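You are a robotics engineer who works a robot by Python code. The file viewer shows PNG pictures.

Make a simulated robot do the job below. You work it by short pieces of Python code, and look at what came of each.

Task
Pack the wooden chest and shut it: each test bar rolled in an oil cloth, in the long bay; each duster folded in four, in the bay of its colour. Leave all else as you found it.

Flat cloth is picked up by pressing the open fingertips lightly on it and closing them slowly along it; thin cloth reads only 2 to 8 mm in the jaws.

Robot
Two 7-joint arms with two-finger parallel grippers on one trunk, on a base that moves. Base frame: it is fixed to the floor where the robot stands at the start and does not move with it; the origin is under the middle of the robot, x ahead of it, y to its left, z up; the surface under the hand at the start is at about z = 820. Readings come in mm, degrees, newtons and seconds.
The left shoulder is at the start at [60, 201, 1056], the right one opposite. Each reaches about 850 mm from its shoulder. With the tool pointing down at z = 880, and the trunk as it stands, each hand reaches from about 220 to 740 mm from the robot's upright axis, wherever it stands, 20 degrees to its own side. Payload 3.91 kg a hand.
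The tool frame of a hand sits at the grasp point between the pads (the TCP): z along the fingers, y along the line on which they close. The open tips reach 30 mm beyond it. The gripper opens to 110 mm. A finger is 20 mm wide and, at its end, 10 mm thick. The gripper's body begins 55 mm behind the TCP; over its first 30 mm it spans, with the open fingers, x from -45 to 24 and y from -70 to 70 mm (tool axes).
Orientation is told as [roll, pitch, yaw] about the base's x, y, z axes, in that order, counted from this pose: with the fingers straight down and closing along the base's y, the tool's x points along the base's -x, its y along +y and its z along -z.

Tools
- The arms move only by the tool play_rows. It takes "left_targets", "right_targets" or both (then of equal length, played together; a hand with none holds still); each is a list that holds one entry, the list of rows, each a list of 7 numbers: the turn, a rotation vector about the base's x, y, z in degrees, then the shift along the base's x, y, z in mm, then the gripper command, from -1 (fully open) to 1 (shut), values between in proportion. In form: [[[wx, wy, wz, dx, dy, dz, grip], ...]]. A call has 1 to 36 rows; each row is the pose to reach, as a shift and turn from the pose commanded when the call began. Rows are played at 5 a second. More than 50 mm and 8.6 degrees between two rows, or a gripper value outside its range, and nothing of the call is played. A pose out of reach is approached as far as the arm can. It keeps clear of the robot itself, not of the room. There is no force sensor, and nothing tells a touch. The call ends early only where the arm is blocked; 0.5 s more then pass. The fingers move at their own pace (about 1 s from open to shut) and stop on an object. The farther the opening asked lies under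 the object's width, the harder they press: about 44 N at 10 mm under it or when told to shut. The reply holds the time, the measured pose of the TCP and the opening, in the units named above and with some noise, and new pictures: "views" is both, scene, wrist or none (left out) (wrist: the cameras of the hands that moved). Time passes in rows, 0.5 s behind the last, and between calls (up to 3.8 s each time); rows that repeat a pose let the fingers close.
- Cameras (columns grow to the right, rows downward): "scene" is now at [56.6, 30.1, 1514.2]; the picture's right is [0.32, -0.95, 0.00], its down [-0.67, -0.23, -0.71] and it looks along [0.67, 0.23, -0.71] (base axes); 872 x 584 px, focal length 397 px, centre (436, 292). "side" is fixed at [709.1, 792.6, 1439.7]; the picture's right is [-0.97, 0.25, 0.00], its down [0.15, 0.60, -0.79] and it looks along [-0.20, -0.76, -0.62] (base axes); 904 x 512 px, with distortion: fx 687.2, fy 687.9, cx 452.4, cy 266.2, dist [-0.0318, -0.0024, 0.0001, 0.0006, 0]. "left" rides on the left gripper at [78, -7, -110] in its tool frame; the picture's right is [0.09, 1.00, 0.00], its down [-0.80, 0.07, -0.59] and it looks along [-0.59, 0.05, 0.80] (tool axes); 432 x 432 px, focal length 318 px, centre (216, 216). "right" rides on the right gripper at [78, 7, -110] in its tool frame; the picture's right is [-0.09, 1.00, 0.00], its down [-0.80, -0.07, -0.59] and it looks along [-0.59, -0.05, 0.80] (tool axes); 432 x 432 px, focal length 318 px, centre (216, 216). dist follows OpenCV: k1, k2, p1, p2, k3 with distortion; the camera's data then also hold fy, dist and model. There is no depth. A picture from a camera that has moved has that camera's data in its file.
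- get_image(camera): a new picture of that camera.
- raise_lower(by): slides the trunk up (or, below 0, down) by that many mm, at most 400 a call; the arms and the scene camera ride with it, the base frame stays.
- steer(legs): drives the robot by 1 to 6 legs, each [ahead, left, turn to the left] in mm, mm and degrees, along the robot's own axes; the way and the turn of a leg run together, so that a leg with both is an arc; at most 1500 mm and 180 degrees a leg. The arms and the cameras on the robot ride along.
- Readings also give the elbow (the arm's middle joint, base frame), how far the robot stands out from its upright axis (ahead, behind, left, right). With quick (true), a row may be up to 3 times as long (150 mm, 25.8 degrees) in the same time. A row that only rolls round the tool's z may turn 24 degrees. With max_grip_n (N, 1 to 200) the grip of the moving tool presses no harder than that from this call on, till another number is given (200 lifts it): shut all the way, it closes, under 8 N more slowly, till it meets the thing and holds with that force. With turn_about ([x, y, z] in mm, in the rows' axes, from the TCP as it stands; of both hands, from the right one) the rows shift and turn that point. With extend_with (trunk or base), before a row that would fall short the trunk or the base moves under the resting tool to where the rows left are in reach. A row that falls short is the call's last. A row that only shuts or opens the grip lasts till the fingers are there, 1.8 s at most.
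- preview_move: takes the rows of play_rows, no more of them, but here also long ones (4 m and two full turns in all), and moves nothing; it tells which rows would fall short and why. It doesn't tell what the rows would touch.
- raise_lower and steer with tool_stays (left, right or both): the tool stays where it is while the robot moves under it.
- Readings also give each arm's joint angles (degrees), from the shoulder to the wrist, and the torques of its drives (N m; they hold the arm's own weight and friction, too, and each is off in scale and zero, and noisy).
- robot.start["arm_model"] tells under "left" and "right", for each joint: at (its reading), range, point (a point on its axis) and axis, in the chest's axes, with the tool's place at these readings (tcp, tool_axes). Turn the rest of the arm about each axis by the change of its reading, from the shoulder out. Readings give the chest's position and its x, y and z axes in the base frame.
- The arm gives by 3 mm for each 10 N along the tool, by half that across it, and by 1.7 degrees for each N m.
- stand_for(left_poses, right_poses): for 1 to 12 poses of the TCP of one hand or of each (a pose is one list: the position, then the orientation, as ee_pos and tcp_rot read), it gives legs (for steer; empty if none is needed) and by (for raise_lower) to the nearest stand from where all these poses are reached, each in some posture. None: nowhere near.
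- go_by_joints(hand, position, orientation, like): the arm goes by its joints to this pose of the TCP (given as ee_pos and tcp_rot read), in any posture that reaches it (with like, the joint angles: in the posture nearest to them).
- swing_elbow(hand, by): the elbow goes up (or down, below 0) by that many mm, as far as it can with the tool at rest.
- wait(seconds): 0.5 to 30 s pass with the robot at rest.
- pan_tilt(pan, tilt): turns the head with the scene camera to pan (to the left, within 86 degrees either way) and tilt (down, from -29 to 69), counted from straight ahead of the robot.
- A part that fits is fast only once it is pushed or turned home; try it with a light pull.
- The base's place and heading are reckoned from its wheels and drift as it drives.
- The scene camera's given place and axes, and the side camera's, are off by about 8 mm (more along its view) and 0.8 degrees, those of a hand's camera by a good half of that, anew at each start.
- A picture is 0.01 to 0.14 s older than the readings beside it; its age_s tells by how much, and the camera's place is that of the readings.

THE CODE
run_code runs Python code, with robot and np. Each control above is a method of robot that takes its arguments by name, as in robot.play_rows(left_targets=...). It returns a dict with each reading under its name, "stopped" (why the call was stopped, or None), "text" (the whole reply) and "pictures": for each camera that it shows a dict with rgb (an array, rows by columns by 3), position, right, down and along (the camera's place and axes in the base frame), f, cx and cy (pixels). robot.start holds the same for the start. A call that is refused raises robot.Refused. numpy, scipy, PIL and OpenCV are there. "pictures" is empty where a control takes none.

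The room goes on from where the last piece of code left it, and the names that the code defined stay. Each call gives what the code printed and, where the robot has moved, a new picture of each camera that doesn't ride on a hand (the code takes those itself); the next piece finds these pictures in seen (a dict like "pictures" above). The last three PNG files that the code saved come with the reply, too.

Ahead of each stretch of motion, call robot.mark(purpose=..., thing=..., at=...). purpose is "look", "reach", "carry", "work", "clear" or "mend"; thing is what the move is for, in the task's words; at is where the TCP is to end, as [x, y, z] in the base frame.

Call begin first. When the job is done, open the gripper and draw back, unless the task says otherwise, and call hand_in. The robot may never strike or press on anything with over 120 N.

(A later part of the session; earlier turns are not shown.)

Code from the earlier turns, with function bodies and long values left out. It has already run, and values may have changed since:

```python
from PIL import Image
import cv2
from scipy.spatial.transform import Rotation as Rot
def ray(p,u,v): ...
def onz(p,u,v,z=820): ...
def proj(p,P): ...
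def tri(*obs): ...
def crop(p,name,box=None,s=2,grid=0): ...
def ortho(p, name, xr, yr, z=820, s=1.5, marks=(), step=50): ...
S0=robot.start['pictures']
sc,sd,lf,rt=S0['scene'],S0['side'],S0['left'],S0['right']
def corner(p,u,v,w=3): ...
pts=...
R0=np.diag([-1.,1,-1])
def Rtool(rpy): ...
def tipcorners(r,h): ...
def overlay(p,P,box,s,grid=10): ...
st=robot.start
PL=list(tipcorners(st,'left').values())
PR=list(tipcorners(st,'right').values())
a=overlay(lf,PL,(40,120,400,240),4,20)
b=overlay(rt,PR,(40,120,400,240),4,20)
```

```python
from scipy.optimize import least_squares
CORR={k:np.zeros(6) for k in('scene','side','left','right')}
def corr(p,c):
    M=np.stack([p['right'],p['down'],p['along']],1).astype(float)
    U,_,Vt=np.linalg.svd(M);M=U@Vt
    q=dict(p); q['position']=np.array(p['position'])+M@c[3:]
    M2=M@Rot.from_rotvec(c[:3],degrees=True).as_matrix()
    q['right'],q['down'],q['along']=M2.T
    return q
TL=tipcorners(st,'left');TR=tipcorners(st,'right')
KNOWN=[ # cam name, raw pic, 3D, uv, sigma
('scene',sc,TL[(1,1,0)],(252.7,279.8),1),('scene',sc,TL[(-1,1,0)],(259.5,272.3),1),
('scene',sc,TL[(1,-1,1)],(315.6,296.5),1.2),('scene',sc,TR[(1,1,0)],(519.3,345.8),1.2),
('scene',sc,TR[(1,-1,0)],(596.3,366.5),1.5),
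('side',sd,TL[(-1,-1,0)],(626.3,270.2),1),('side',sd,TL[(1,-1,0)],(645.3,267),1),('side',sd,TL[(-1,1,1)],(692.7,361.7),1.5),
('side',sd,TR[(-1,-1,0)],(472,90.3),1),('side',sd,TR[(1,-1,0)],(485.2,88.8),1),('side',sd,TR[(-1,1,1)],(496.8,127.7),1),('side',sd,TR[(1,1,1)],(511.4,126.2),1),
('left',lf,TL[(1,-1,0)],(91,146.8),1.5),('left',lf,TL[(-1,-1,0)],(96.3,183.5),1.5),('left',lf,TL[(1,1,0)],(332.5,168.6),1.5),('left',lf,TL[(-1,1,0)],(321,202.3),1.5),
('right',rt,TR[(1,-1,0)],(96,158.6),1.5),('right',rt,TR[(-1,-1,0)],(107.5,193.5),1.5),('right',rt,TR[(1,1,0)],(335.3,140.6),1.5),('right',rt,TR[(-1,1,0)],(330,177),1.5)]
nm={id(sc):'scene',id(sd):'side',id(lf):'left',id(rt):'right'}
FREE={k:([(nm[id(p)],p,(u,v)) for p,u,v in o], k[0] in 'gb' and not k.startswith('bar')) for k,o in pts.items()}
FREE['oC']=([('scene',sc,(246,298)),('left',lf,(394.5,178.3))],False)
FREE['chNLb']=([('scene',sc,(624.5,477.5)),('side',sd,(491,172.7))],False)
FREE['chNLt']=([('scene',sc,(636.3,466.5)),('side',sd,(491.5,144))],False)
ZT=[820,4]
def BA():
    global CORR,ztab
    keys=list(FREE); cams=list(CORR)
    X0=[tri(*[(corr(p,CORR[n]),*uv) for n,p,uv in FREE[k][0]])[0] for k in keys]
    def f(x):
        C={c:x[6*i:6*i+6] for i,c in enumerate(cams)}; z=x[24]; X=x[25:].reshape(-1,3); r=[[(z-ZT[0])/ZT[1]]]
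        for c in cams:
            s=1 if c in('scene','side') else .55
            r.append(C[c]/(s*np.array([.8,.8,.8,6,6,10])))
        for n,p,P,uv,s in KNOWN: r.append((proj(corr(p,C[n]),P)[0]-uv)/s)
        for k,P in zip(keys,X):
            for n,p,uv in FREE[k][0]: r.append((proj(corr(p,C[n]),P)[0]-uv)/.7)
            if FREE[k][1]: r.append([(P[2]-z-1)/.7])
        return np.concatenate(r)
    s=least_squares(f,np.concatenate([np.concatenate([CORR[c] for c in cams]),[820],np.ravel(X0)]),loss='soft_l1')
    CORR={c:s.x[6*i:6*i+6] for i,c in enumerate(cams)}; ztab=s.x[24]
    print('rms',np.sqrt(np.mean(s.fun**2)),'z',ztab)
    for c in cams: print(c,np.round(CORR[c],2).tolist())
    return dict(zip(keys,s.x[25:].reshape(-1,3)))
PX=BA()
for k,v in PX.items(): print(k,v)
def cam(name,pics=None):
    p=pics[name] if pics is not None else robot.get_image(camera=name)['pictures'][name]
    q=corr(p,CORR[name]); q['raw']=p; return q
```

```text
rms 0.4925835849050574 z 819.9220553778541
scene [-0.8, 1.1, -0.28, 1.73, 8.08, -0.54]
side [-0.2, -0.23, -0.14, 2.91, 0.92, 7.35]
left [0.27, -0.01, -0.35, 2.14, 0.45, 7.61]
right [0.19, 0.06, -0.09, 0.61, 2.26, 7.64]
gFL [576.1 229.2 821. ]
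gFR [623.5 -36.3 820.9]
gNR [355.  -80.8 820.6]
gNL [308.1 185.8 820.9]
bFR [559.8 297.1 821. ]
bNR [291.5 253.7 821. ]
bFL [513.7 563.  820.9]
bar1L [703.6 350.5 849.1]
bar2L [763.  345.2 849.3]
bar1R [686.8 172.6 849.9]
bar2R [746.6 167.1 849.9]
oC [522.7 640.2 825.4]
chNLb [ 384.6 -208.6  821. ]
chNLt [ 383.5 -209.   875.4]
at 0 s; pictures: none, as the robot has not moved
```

```python
robot.mark(purpose='look',thing='table legs and oil cloths',at=st['left_ee_pos'])
r=robot.pan_tilt(pan=5,tilt=66)
print(r['text'])
s1=cam('scene',r['pictures'])
sdc=cam('side',S0)
for k,uv in dict(NL=(491.5,144),FL=(279.5,191.5),NR=(373,35.3),dR=(303,48.3),d2=(327,80),d1=(357.5,119),dL=(395,164.5)).items(): print(k,onz(sdc,*uv,875.4))
print(onz(sdc,357.5,143,826),onz(sdc,373,58,826))
```

```text
clock: 1.2
left_ee_pos: [421.4, 406.8, 1073.9]
left_tcp_rot: [-0.2, 0.0, 0.1]
left_width: 110.1
left_joint angles: [15.5, 11.8, -2.7, 87.6, -19.1, 75.0, -14.0]
left_joint torques: [-2.9, -10.59, 1.39, -5.41, -0.11, 0.05, 0.06]
left_elbow: [126.1, 330.6, 1359.8]
right_ee_pos: [444.6, -42.3, 1058.4]
right_tcp_rot: [-0.1, 0.1, -0.1]
right_width: 109.9
right_joint angles: [-41.8, 30.7, -16.9, 89.2, -9.9, 70.7, 30.6]
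right_joint torques: [-4.11, -10.29, 1.41, -5.71, 0.03, 0.09, -0.01]
right_elbow: [187.9, -194.2, 1369.3]
trunk travel left (down, up): [-500.0, 90.0]
robot x, y, heading: [2.2, -0.4, 0.2]
stands out: [495.0, 287.0, 476.0, 298.0]
chest position: [2.3, 0.5, 1055.5]
chest axes: [[1.0, 0.0, -0.0017], [0.0, 1.0, -0.0008], [0.0017, 0.0008, 1.0]]
head pan, tilt: [5.0, 65.9]
NL [ 384.6 -211.6  875.4]
FL [ 743.1 -146.1  875.4]
NR [ 498.5 -785.1  875.4]
dR [ 662.2 -743.4  875.4]
d2 [ 628.4 -553.5  875.4]
d1 [ 592.9 -362.7  875.4]
dL [ 556.5 -183.4  875.4]
[ 596.7 -365.2  826. ] [ 503.7 -773.5  826. ]
at 1 s; pictures: scene, side
```

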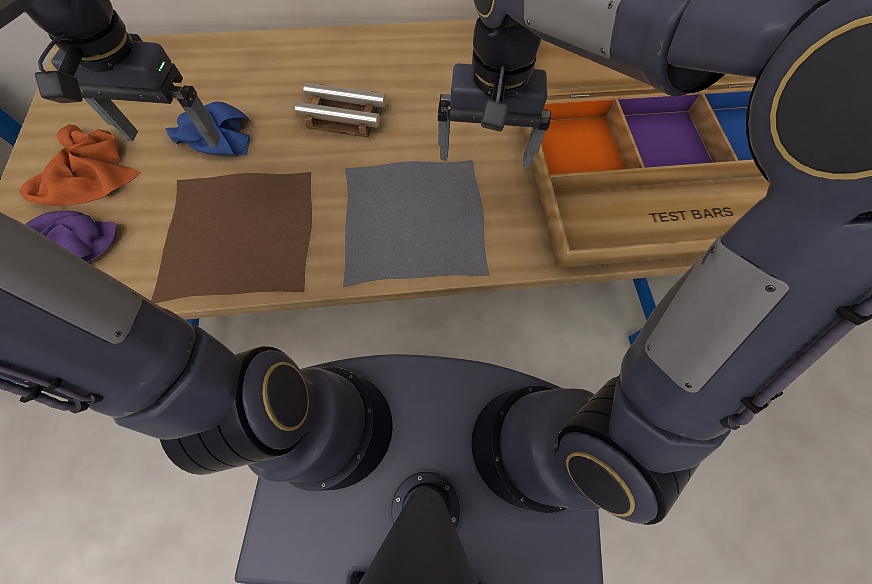

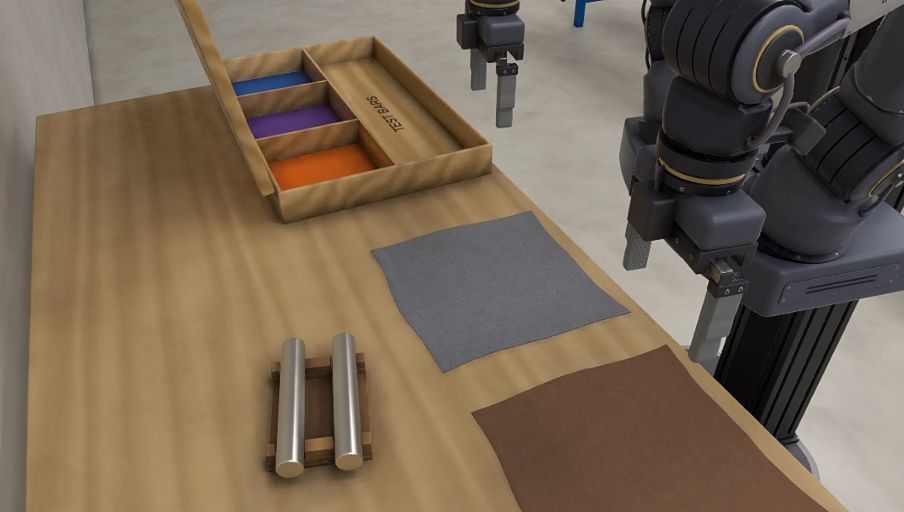

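```python
TH=10.2  # table yaw in base frame
TO=np.zeros(3)
def Rz(a): return Rot.from_euler('z',a,degrees=True).as_matrix()
def Ry(a): return Rot.from_euler('y',a,degrees=True).as_matrix()
def Rx(a): return Rot.from_euler('x',a,degrees=True).as_matrix()
def B(P): return np.array(P,float)@Rz(TH).T+TO
def T(P): return (np.array(P,float)-TO)@Rz(TH)
def tcam(p):
    q=dict(p); q['position']=T(p['position'])
    for k in('right','down','along'): q[k]=np.array(p[k])@Rz(TH)
    return q
def C(name,pics=None): return tcam(cam(name,pics))
for k,v in PX.items(): print(k,T(v))
s1=C('scene',r['pictures']); sdT=C('side',S0)
for k,uv in dict(NL=(491.5,144),FL=(279.5,191.5),NR=(373,35.3),dR=(303,48.3),d2=(327,80),d1=(357.5,119),dL=(395,164.5)).items(): print(k,onz(sdT,*uv,875.4))
print('trunk',[onz(s1,390,355,z) for z in(800,850)], tri((s1,390,355),(sdT,625,120)))
for z in (0,300,500,700): print(z,onz(s1,640,285,z),onz(s1,193,322,z),onz(s1,635,340,z))
ortho(s1,'a.png',(150,900),(-650,900),s=1,marks=[T(v) for v in PX.values()])
```

```text
gFL [607.6 123.5 821. ]
gFR [ 607.2 -146.2  820.9]
gNR [ 335.1 -142.4  820.6]
gNL [336.2 128.3 820.9]
bFR [603.5 193.3 821. ]
bNR [331.9 198.1 821. ]
bFL [605.2 463.1 820.9]
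bar1L [754.5 220.4 849.1]
bar2L [812.  204.6 849.3]
bar1R [706.5  48.2 849.9]
bar2R [764.4  32.2 849.9]
oC [627.8 537.5 825.4]
chNLb [ 341.6 -273.4  821. ]
chNLt [ 340.4 -273.6  875.4]
NL [ 341.  -276.4  875.4]
FL [ 705.5 -275.4  875.4]
NR [ 351.6 -861.   875.4]
dR [ 520.1 -848.9  875.4]
d2 [ 520.5 -656.   875.4]
d1 [ 519.3 -462.   875.4]
dL [ 515.2 -279.   875.4]
trunk [array([206.7,  49.4, 800. ]), array([193.7,  45.7, 850. ])] (array([204.6,  -7.8, 993.9]), [64.1, 64.1])
0 [ 618.1 -936.6    0. ] [613.8 863.2   0. ] [ 389.2 -846.6    0. ]
300 [ 498.9 -747.3  300. ] [495.5 688.4 300. ] [ 316.4 -675.5  300. ]
500 [ 419.5 -621.1  500. ] [416.6 571.9 500. ] [ 267.8 -561.4  500. ]
700 [ 340.  -494.9  700. ] [337.8 455.4 700. ] [ 219.2 -447.3  700. ]
at 1 s; pictures: a.png
```

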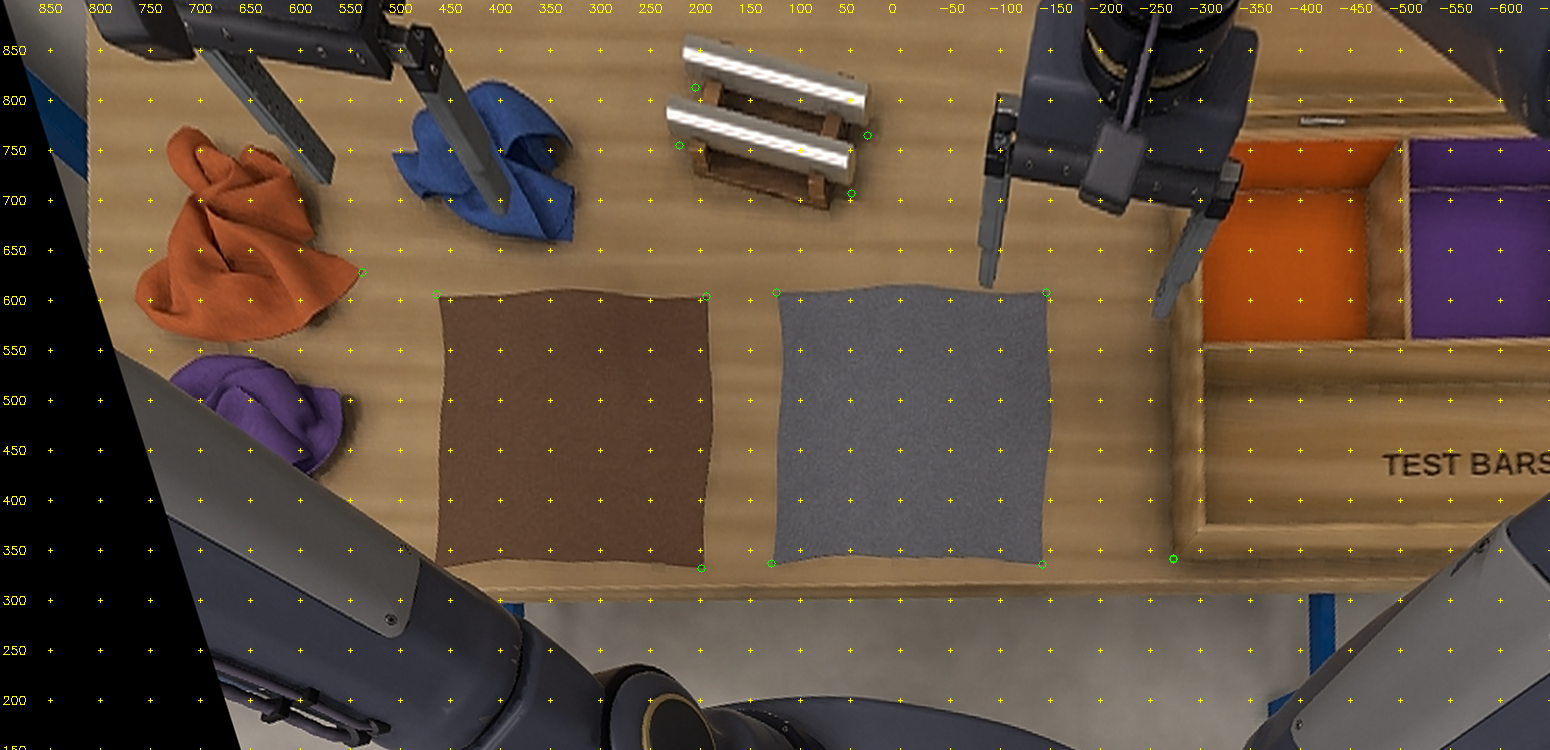

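```python
H=('left','right')
last=r
ST={}   # commanded state in table frame: u,v,z,yaw,phi(about v),rho(about u),opening
def Rs(s): return Rx(s[5])@Ry(s[4])@Rz(s[3])@R0
def meas(h,r=None):
    r=r or last
    R=Rz(-TH)@Rtool(r[h+'_tcp_rot']); e=Rot.from_matrix(R@R0).as_euler('XYZ',degrees=True)
    y=e[2]
    if h in ST: y+=360*round((ST[h][3]-y)/360)
    return np.array([*T(r[h+'_ee_pos']),y,e[1],e[0],r[h+'_width']])
def sync(*hs):
    for h in hs or H:
        w=ST[h][6] if h in ST else 110
        ST[h]=meas(h); ST[h][6]=w
def W(u=None,v=None,z=None,yaw=None,phi=None,rho=None,w=None,s=45,b=0,t=0):
    return dict(x=[u,v,z,yaw,phi,rho,w],s=s,b=b,t=t)
def plan(left=None,right=None,start=None):
    P={h:w for h,w in(('left',left),('right',right)) if w}
    n=max(len(w) for w in P.values()); X={}
    for h,ws in P.items():
        ws=list(ws)+[W()]*(n-len(ws)); P[h]=ws
        xs=[(start or ST)[h].copy()]
        for w in ws: xs.append(np.array([a if a is not None else b for a,b in zip(w['x'],xs[-1])],float))
        X[h]=np.array(xs)
    D=[];Bl=[]
    for i in range(n):
        d=.01
        for h in P:
            a,b=X[h][i],X[h][i+1]
            ang=np.degrees(Rot.from_matrix(Rs(b)@Rs(a).T).magnitude())
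            ang=max(ang,np.linalg.norm(b[3:6]-a[3:6]))
            d=max(d,np.linalg.norm(b[:3]-a[:3])/P[h][i]['s'],ang/8.2,P[h][i]['t'])
        D.append(d);Bl.append(max(P[h][i]['b'] for h in P))
    # round durations so that every unblended waypoint falls on a row
    i0=0
    for i in range(n):
        if Bl[i]==0 or i==n-1:
            tot=sum(D[i0:i+1]);k=np.ceil(tot-1e-6)/tot
            for j in range(i0,i+1): D[j]*=k
            i0=i+1
    Tt=np.concatenate([[0],np.cumsum(D)]); N=int(round(Tt[-1])); out={}
    for h in P:
        rows=[]
        for t in range(1,N+1):
            x=np.array([np.interp(t,Tt,X[h][:,j]) for j in range(7)])
            for i in range(n-1):
                tau=Bl[i]*min(D[i],D[i+1])/2
                if tau>0 and abs(t-Tt[i+1])<tau:
                    dv=(X[h][i+2]-X[h][i+1])/D[i+1]-(X[h][i+1]-X[h][i])/D[i]
                    x=x+dv*(tau-abs(t-Tt[i+1]))**2/(4*tau)
            rows.append(x)
        out[h]=np.array(rows)
    return out
def torows(s0,rows):
    o=[]
    for x in rows:
        w=Rz(TH)@Rot.from_matrix(Rs(x)@Rs(s0).T).as_rotvec(degrees=True)
        o.append([*map(float,w),*map(float,Rz(TH)@(x[:3]-s0[:3])),float(np.clip(1-2*x[6]/110,-1,1))])
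    return o
def report():
    for h in H: print(h,'cmd',ST[h],'meas',meas(h),'q',last[h+'_joint angles'])
def play(pl,quiet=False,**kw):
    global last
    N=len(next(iter(pl.values()))); k=int(np.ceil(N/36)); m=int(np.ceil(N/k))
    for i in range(0,N,m):
        a={h+'_targets':[torows(ST[h],pl[h][i:i+m])] for h in pl}
        last=robot.play_rows(**a,**kw)
        for h in pl: ST[h]=pl[h][i:i+m][-1].copy()
        if last['stopped']:
            print('STOPPED',last['stopped']); print(last['text']); report(); raise RuntimeError('stopped')
    if not quiet: print('t',last['clock'],'rows',N); report()
    return last
def go(left=None,right=None,quiet=False,**kw): return play(plan(left,right),quiet,**kw)
def prev(pl):
    N=len(next(iter(pl.values()))); idx=np.unique(np.linspace(0,N-1,min(N,36)).round().astype(int))
    r=robot.preview_move(**{h+'_targets':[torows(ST[h],pl[h][idx])] for h in pl}); print(r['text'][:900])
def mark(purpose,thing,at): robot.mark(purpose=purpose,thing=thing,at=[float(a) for a in B(at[:3])])
def base():
    x,y,a=last['robot x, y, heading']; p=T([x,y,0]); return np.array([p[0],p[1],a-TH])
def drive(u,v,**kw):
    global last
    b=base(); d=np.array([u-b[0],v-b[1],0])@Rz(b[2]/2)
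    last=robot.steer(legs=[[float(d[0]),float(d[1]),float(-b[2])]],**kw)
    print('stopped',last['stopped'],'base',base()); sync()
sync()
mark('reach','test bar',[730,134,869])
drive(45,-5)
report()
print(last['text'])
```

```text
stopped None base [38.8 -3.9 -0.7]
left cmd [ 465.1  395.9 1073.4   -0.7    0.1   -0.2  110. ] meas [ 465.1  395.9 1073.4   -0.7    0.1   -0.2  110.1] q [15.4, 11.8, -2.7, 87.6, -19.1, 75.0, -14.0]
right cmd [ 482.1  -54.1 1058.2   -0.7    0.3   -0.1  110. ] meas [ 482.1  -54.1 1058.2   -0.7    0.3   -0.1  109.9] q [-41.8, 30.7, -16.9, 89.3, -9.9, 70.6, 30.5]
clock: 2.7
left_ee_pos: [387.6, 472.0, 1073.4]
left_tcp_rot: [-0.2, 0.1, 9.5]
left_width: 110.1
left_joint angles: [15.4, 11.8, -2.7, 87.6, -19.1, 75.0, -14.0]
left_joint torques: [-3.09, -10.68, 1.35, -5.36, -0.18, 0.11, 0.07]
left_elbow: [112.3, 351.1, 1357.9]
right_ee_pos: [484.1, 32.1, 1058.2]
right_tcp_rot: [-0.1, 0.3, 9.5]
right_width: 109.9
right_joint angles: [-41.8, 30.7, -16.9, 89.3, -9.9, 70.6, 30.5]
right_joint torques: [-4.24, -10.37, 1.19, -5.78, 0.05, 0.13, -0.01]
right_elbow: [258.1, -157.6, 1370.3]
trunk travel left (down, up): [-500.0, 90.0]
robot x, y, heading: [38.9, 3.0, 9.5]
stands out: [495.0, 287.0, 476.0, 298.0]
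chest position: [41.5, 3.9, 1055.7]
chest axes: [[0.9861, 0.166, -0.0019], [-0.166, 0.9861, -0.0009], [0.0017, 0.0012, 1.0]]
head pan, tilt: [5.0, 65.9]
at 3 s; pictures: scene, side
```

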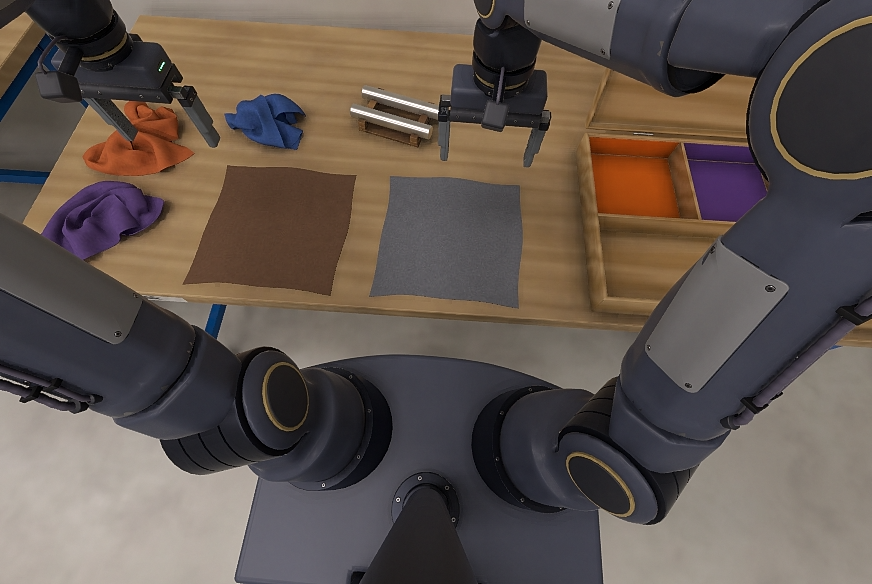

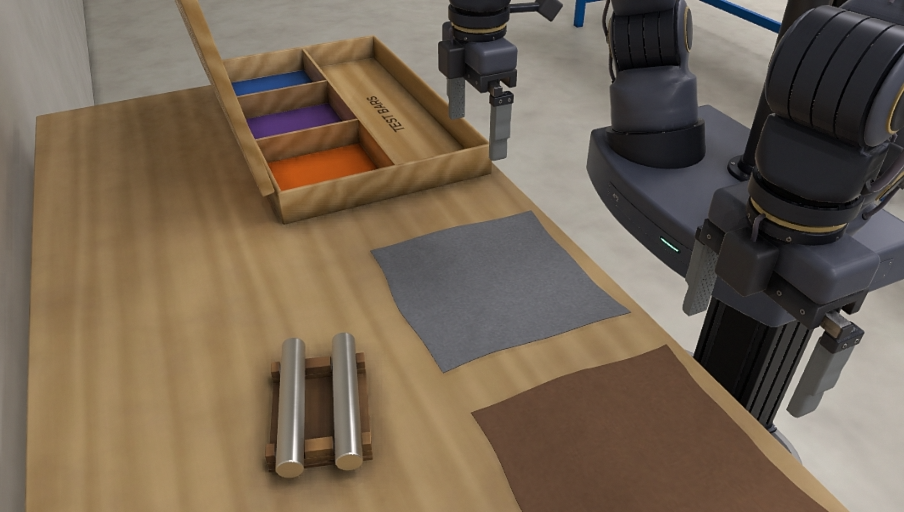

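```python
PT={k:T(v) for k,v in PX.items()}
s2=C('scene',seen)
for k in('gFL','gFR','gNR','gNL','bFR','bNR','bFL'):
    uv=proj(s2,PT[k])[0]; c=corner(s2,*uv,4); print(k,uv,c,onz(s2,*c,821)-PT[k])
b1=(PT['bar1L']+PT['bar1R'])/2; b2=(PT['bar2L']+PT['bar2R'])/2; print(b1,b2)
pl=plan(left=[W(b1[0],b1[1],940,-105.6,0,0,48),W(z=869)],right=[W(380,-230,1000,90,0,0,40)])
prev(pl)
Image.fromarray(overlay(s2,list(PT.values()),(170,60,620,330),3,20)).save('a.png')
```

```text
gFL [388.5 175.1] [389.5 175.5] [-1.  -2.2 -0. ]
gFR [518.6 184.6] [519.  184.7] [-0.4 -1.   0.1]
gNR [517.9 307.3] [518.3 308.3] [-2.1 -0.5  0.4]
gNL [367.9 295.5] [368.3 296.4] [-1.7 -1.   0.1]
bFR [354.7 174.2] [356.2 174.6] [-0.7 -3.2 -0. ]
bNR [328.9 294.7] [329.9 295.6] [-1.5 -2.  -0. ]
bFL [225.5 164.3] [227.  164.5] [-0.3 -3.1  0.1]
[730.5 134.3 849.5] [788.2 118.4 849.6]
every row is in reach
at 3 s; pictures: scene, side, t.png, a.png
```

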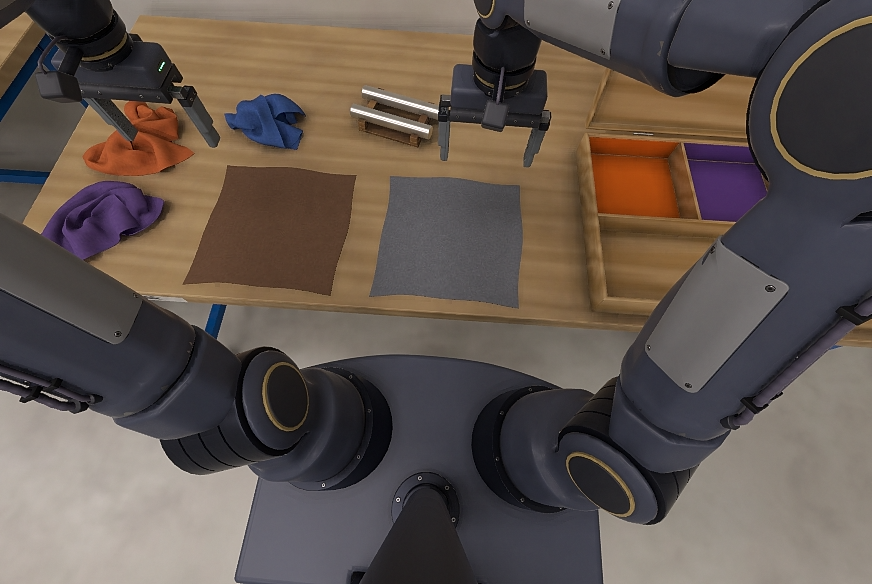

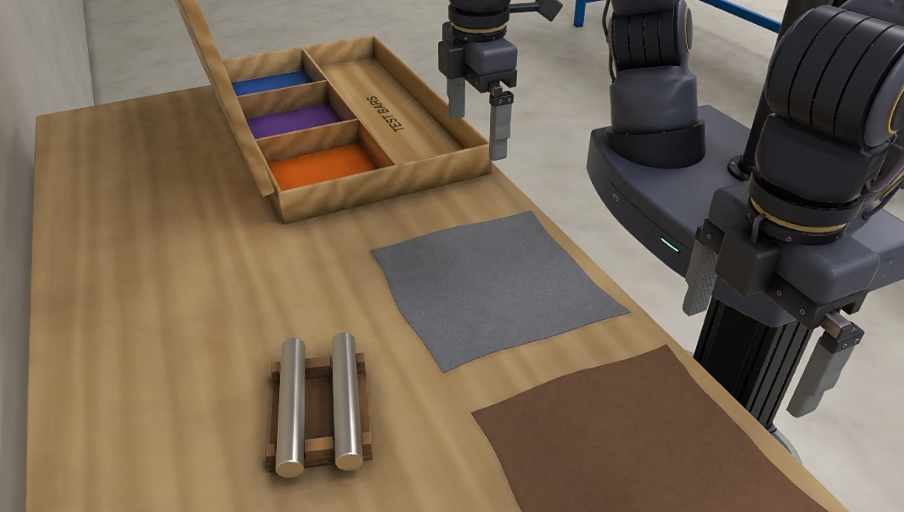

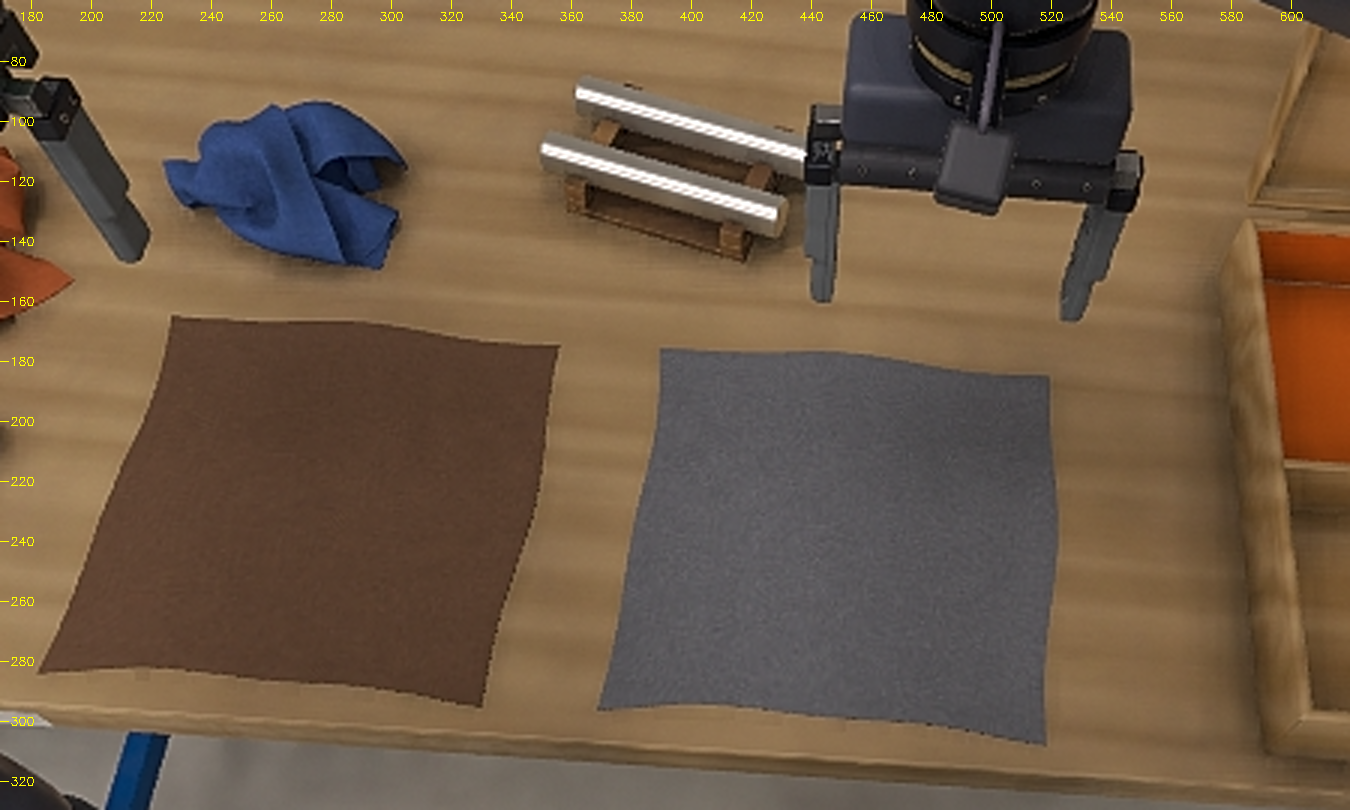

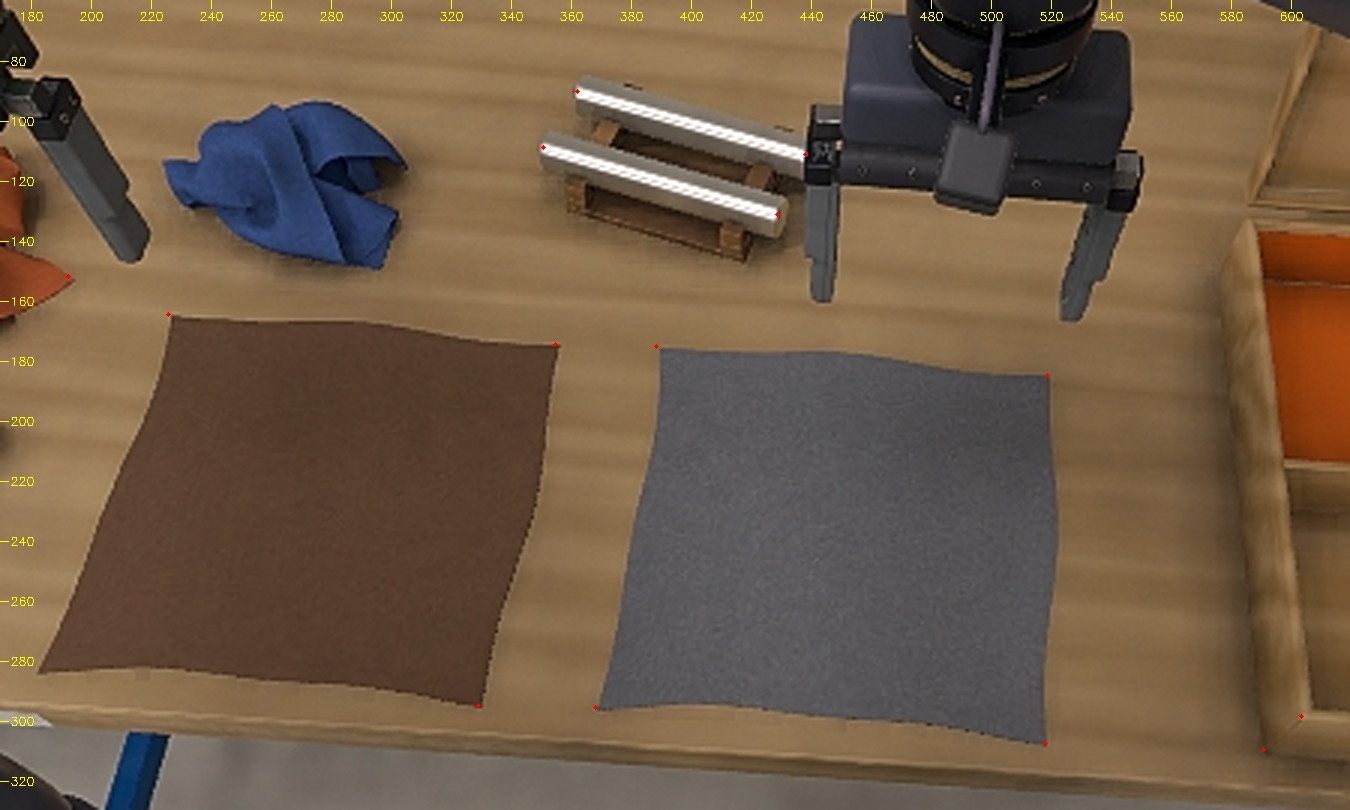

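```python
def cropim(p,box=None,s=2,grid=0):
    im=p['rgb'] if isinstance(p,dict) else p
    if box is None: box=(0,0,im.shape[1],im.shape[0])
    box=(max(0,int(box[0])),max(0,int(box[1])),min(im.shape[1],int(box[2])),min(im.shape[0],int(box[3])))
    c=cv2.resize(np.ascontiguousarray(im[box[1]:box[3],box[0]:box[2]]),None,fx=s,fy=s,interpolation=cv2.INTER_CUBIC)
    if grid:
        for u in range((box[0]//grid+1)*grid,box[2],grid):
            X=int((u-box[0]+.5)*s); cv2.line(c,(X,0),(X,8),(255,255,0),1); cv2.putText(c,str(u),(X-12,20),0,0.4,(255,255,0),1)
        for v in range((box[1]//grid+1)*grid,box[3],grid):
            Y=int((v-box[1]+.5)*s); cv2.line(c,(0,Y),(8,Y),(255,255,0),1); cv2.putText(c,str(v),(10,Y+4),0,0.4,(255,255,0),1)
    return c,box
def ov(p,P=(),box=None,s=2,grid=20):
    c,box=cropim(p,box,s,grid)
    if len(P):
        for u,v in proj(p,P): cv2.circle(c,(int((u-box[0]+.5)*s),int((v-box[1]+.5)*s)),2,(255,0,0),-1)
    return c
def save(name,*ims):
    h=max(i.shape[0] for i in ims)
    Image.fromarray(np.hstack([np.pad(i,((0,h-i.shape[0]),(0,4),(0,0))) for i in ims])).save(name)
WB=(0,0,432,290)
mark('reach','test bar',[b1[0],b1[1],869])
go(left=[W(b1[0]-1,b1[1]-2,925,-105.6,0,0,48)],right=[W(370,-230,960,90,0,0,36)])
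l=C('left')
save('a.png',ov(l,[PT['bar1L'],PT['bar1R'],PT['bar2L'],PT['bar2R'],b1,b2],WB,2.5))
```

```text
t 6.4 rows 13
left cmd [ 729.5  132.3  925.  -105.6    0.     0.    48. ] meas [ 729.4  131.5  926.1 -105.4   -0.3    0.2   48. ] q [-4.0, 72.9, 15.5, 26.6, -35.0, 85.2, -91.5]
right cmd [ 370. -230.  960.   90.    0.    0.   36.] meas [ 368.6 -228.6  961.    90.2    0.2    0.5   35.9] q [-13.9, 8.8, -10.6, 126.8, -24.3, 48.5, -70.6]
at 6 s; pictures: scene, side, a.png
```

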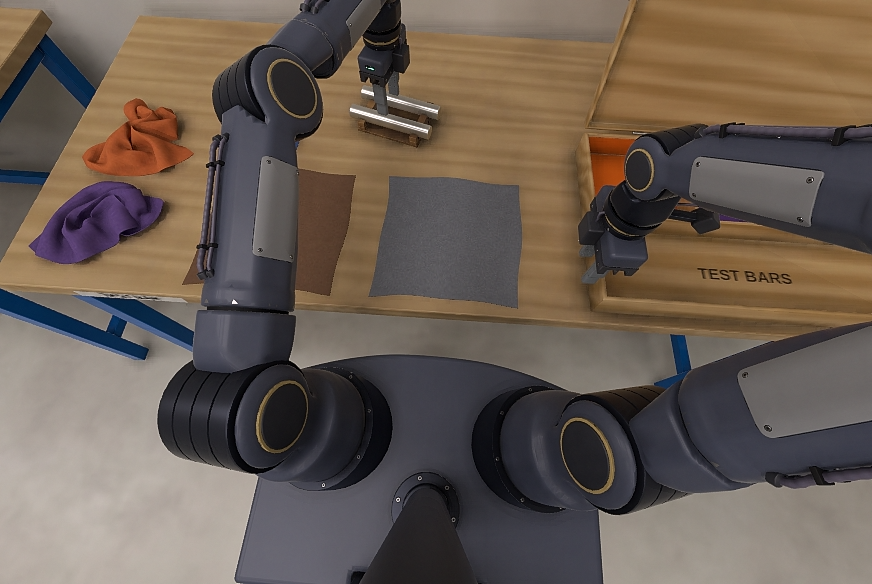

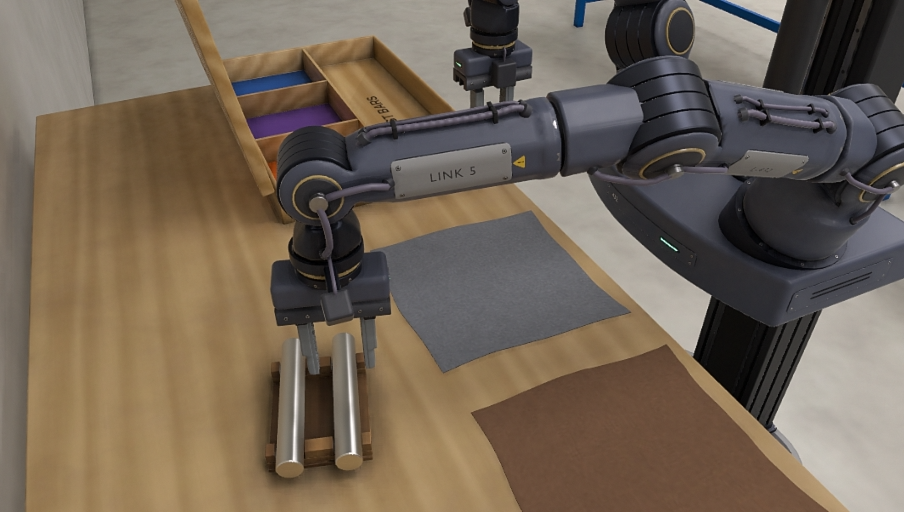

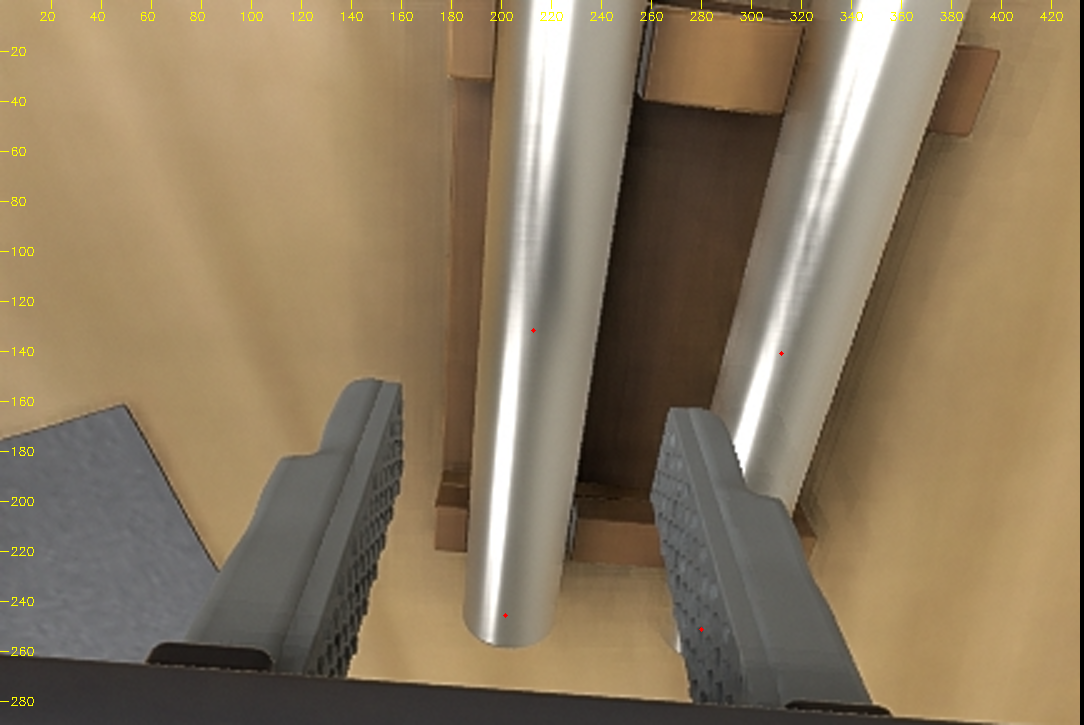

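```python
go(left=[W(731.2,134.2,868.5,s=22),W(w=0,t=1)],quiet=True)
print(meas('left'))
assert 22<last['left_width']<32
mark('carry','test bar',[438,-9,856])
go(left=[W(z=915,s=25,b=1),W(438,-9,900,-90,b=.8),W(z=857,s=14)])
l=C('left'); sdd=C('side')
save('a.png',ov(l,[],WB,2),ov(sdd,[],(400,150,680,380),2.5))
print(last['left_joint torques'])
```

```text
[ 731.4  133.2  867.8 -105.3   -0.3   -0.2   27.4]
t 11.7 rows 13
left cmd [438.  -9. 857. -90.   0.   0.   0.] meas [436.9  -9.8 857.7 -89.8  -0.1   0.1  27.4] q [-22.6, 49.5, 9.5, 106.4, -38.9, 41.8, -26.4]
right cmd [ 370. -230.  960.   90.    0.    0.   36.] meas [ 369.  -228.9  960.9   90.2    0.2    0.5   35.9] q [-13.9, 8.9, -10.6, 126.7, -24.3, 48.5, -70.6]
[-5.13, -16.94, 3.0, -4.24, -0.11, 0.13, 0.04]
at 12 s; pictures: scene, side, a.png
```

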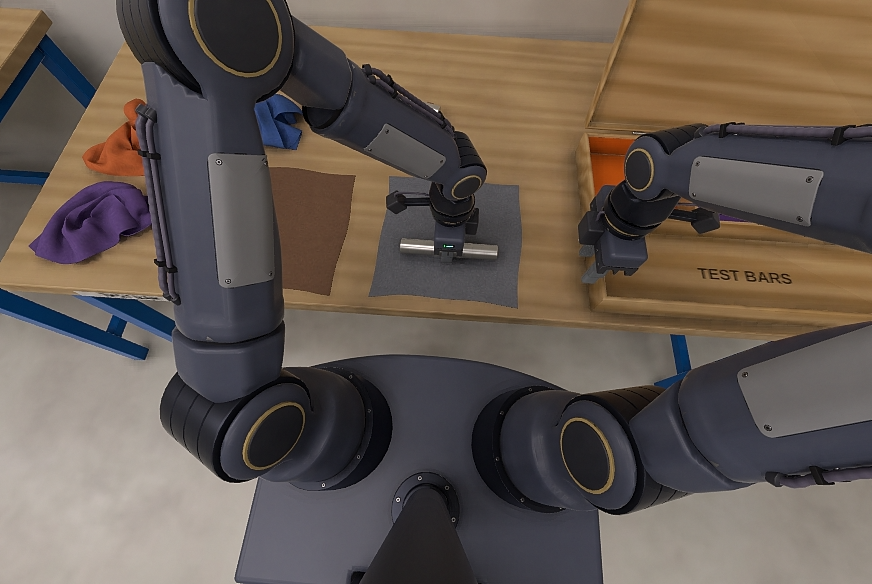

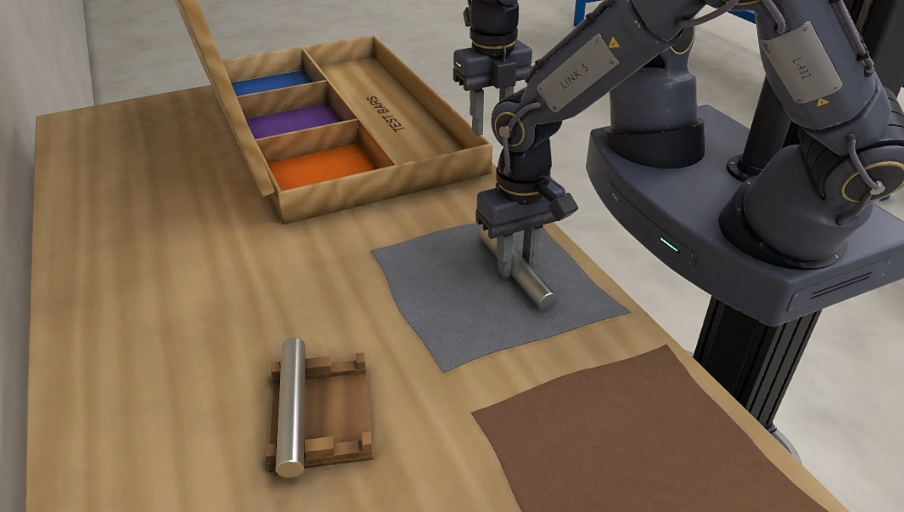

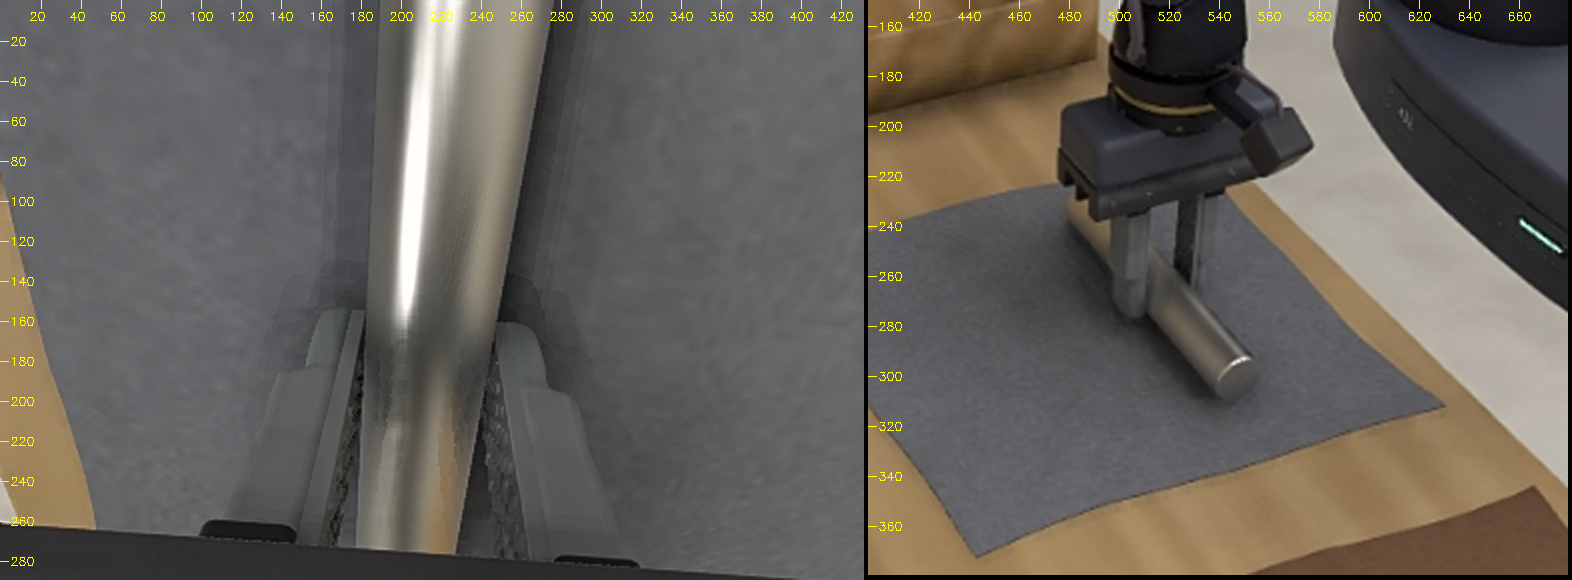

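```python
go(left=[W(z=853,t=1)])
print(last['left_joint torques'])
mark('clear','test bar',[438,-9,900])
go(left=[W(w=36,t=1)])
print(last['left_joint torques'])
l=C('left'); sdd=C('side')
save('a.png',ov(l,[],WB,2),ov(sdd,[[438,81,836]],(400,150,680,380),2.5))
```

```text
t 12.3 rows 1
left cmd [438.  -9. 853. -90.   0.   0.   0.] meas [435.8  -9.4 855.1 -89.7  -0.1  -0.1  27.4] q [-22.5, 49.7, 9.4, 106.4, -39.1, 41.3, -26.4]
right cmd [ 370. -230.  960.   90.    0.    0.   36.] meas [ 368.8 -228.8  960.9   90.2    0.2    0.5   35.9] q [-13.9, 8.9, -10.6, 126.7, -24.3, 48.5, -70.6]
[-4.14, -15.1, 2.26, -3.3, -0.17, 0.24, 0.06]
t 13.1 rows 1
left cmd [438.  -9. 853. -90.   0.   0.  36.] meas [435.9 -10.2 853.3 -89.7   0.   -0.   36.4] q [-22.5, 50.0, 9.3, 106.4, -39.2, 41.2, -26.4]
right cmd [ 370. -230.  960.   90.    0.    0.   36.] meas [ 368.9 -228.8  960.7   90.2    0.2    0.5   35.9] q [-13.9, 9.0, -10.7, 126.7, -24.3, 48.5, -70.6]
[-3.97, -13.0, 1.72, -2.43, -0.19, 0.01, 0.13]
at 13 s; pictures: scene, side, a.png
```

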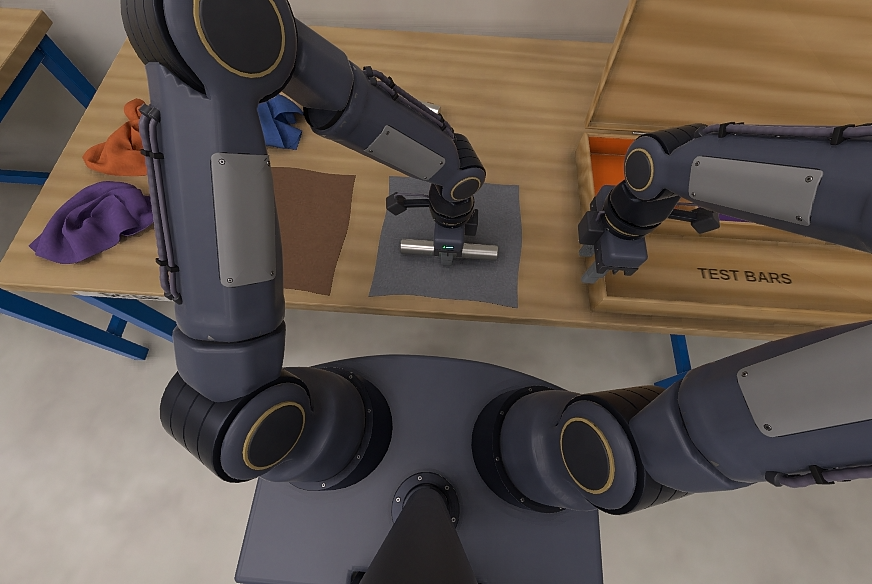

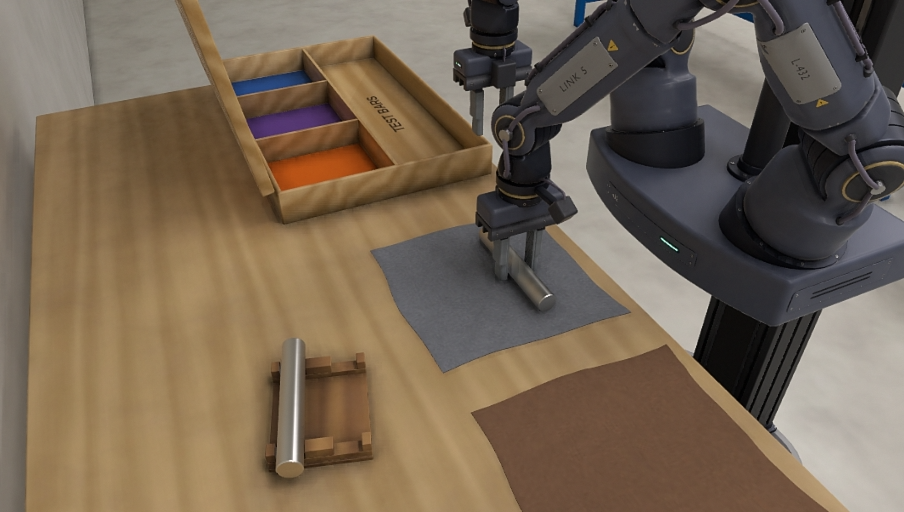

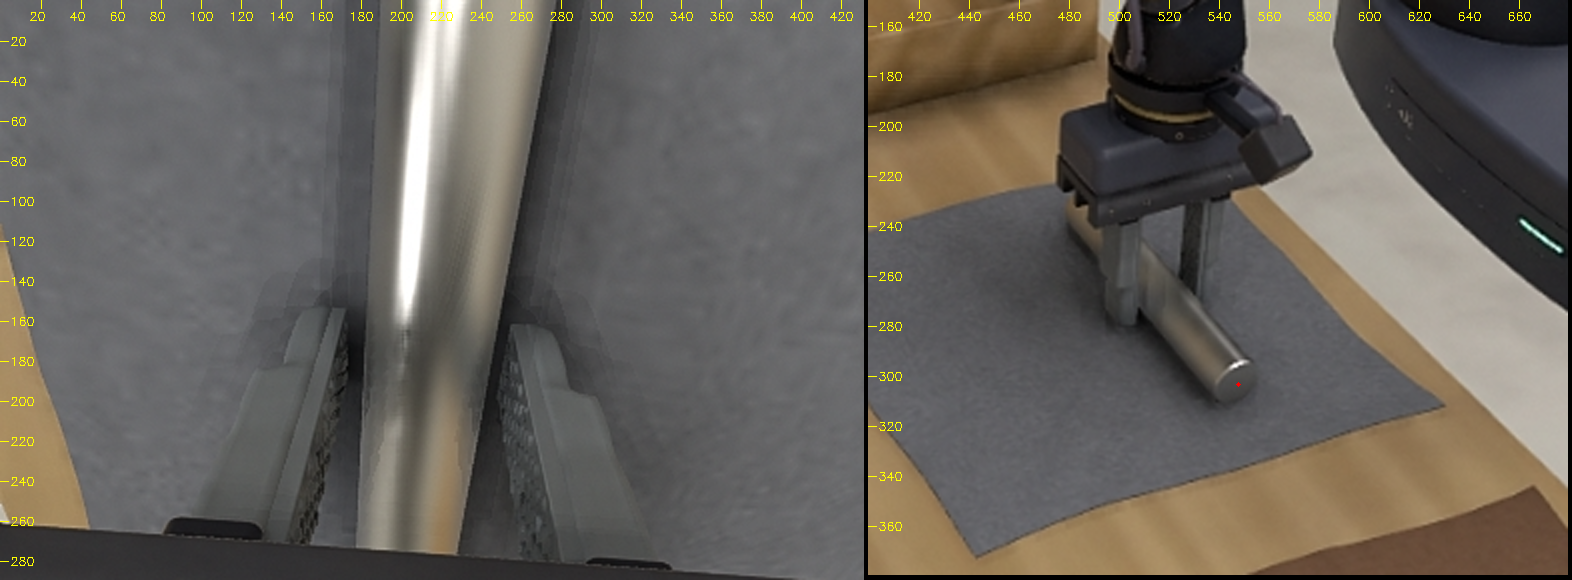

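```python
mark('reach','oil cloth',[360,102,850])
go(left=[W(z=895,s=25,b=1),W(360,102,880,w=34,b=.7),W(z=855,s=14),W(z=849.5,t=2)],
   right=[W(365,-190,925,b=1),W(359,-119,880,w=34,b=.7),W(z=855,s=14),W(z=849.5,t=2)])
print(last['left_joint torques'],last['right_joint torques'])
l=C('left'); rr=C('right')
save('a.png',ov(l,[],WB,1.6),ov(rr,[],WB,1.6))
```

```text
t 15.9 rows 9
left cmd [360.  102.  849.5 -90.    0.    0.   34. ] meas [357.8 102.4 852.1 -90.   -0.1  -0.1  34.5] q [-16.2, 36.0, 2.5, 130.8, -48.1, 28.0, -25.2]
right cmd [ 359.  -119.   849.5   90.     0.     0.    34. ] meas [ 359.5 -118.   851.    90.1    0.     0.2   34.3] q [-27.9, 36.7, -10.9, 130.2, -32.4, 23.4, -41.1]
[-2.49, -8.98, 1.0, -1.92, -0.12, -0.07, 0.07] [-3.22, -8.85, 1.34, -1.93, 0.12, 0.25, -0.07]
at 16 s; pictures: scene, side, a.png
```

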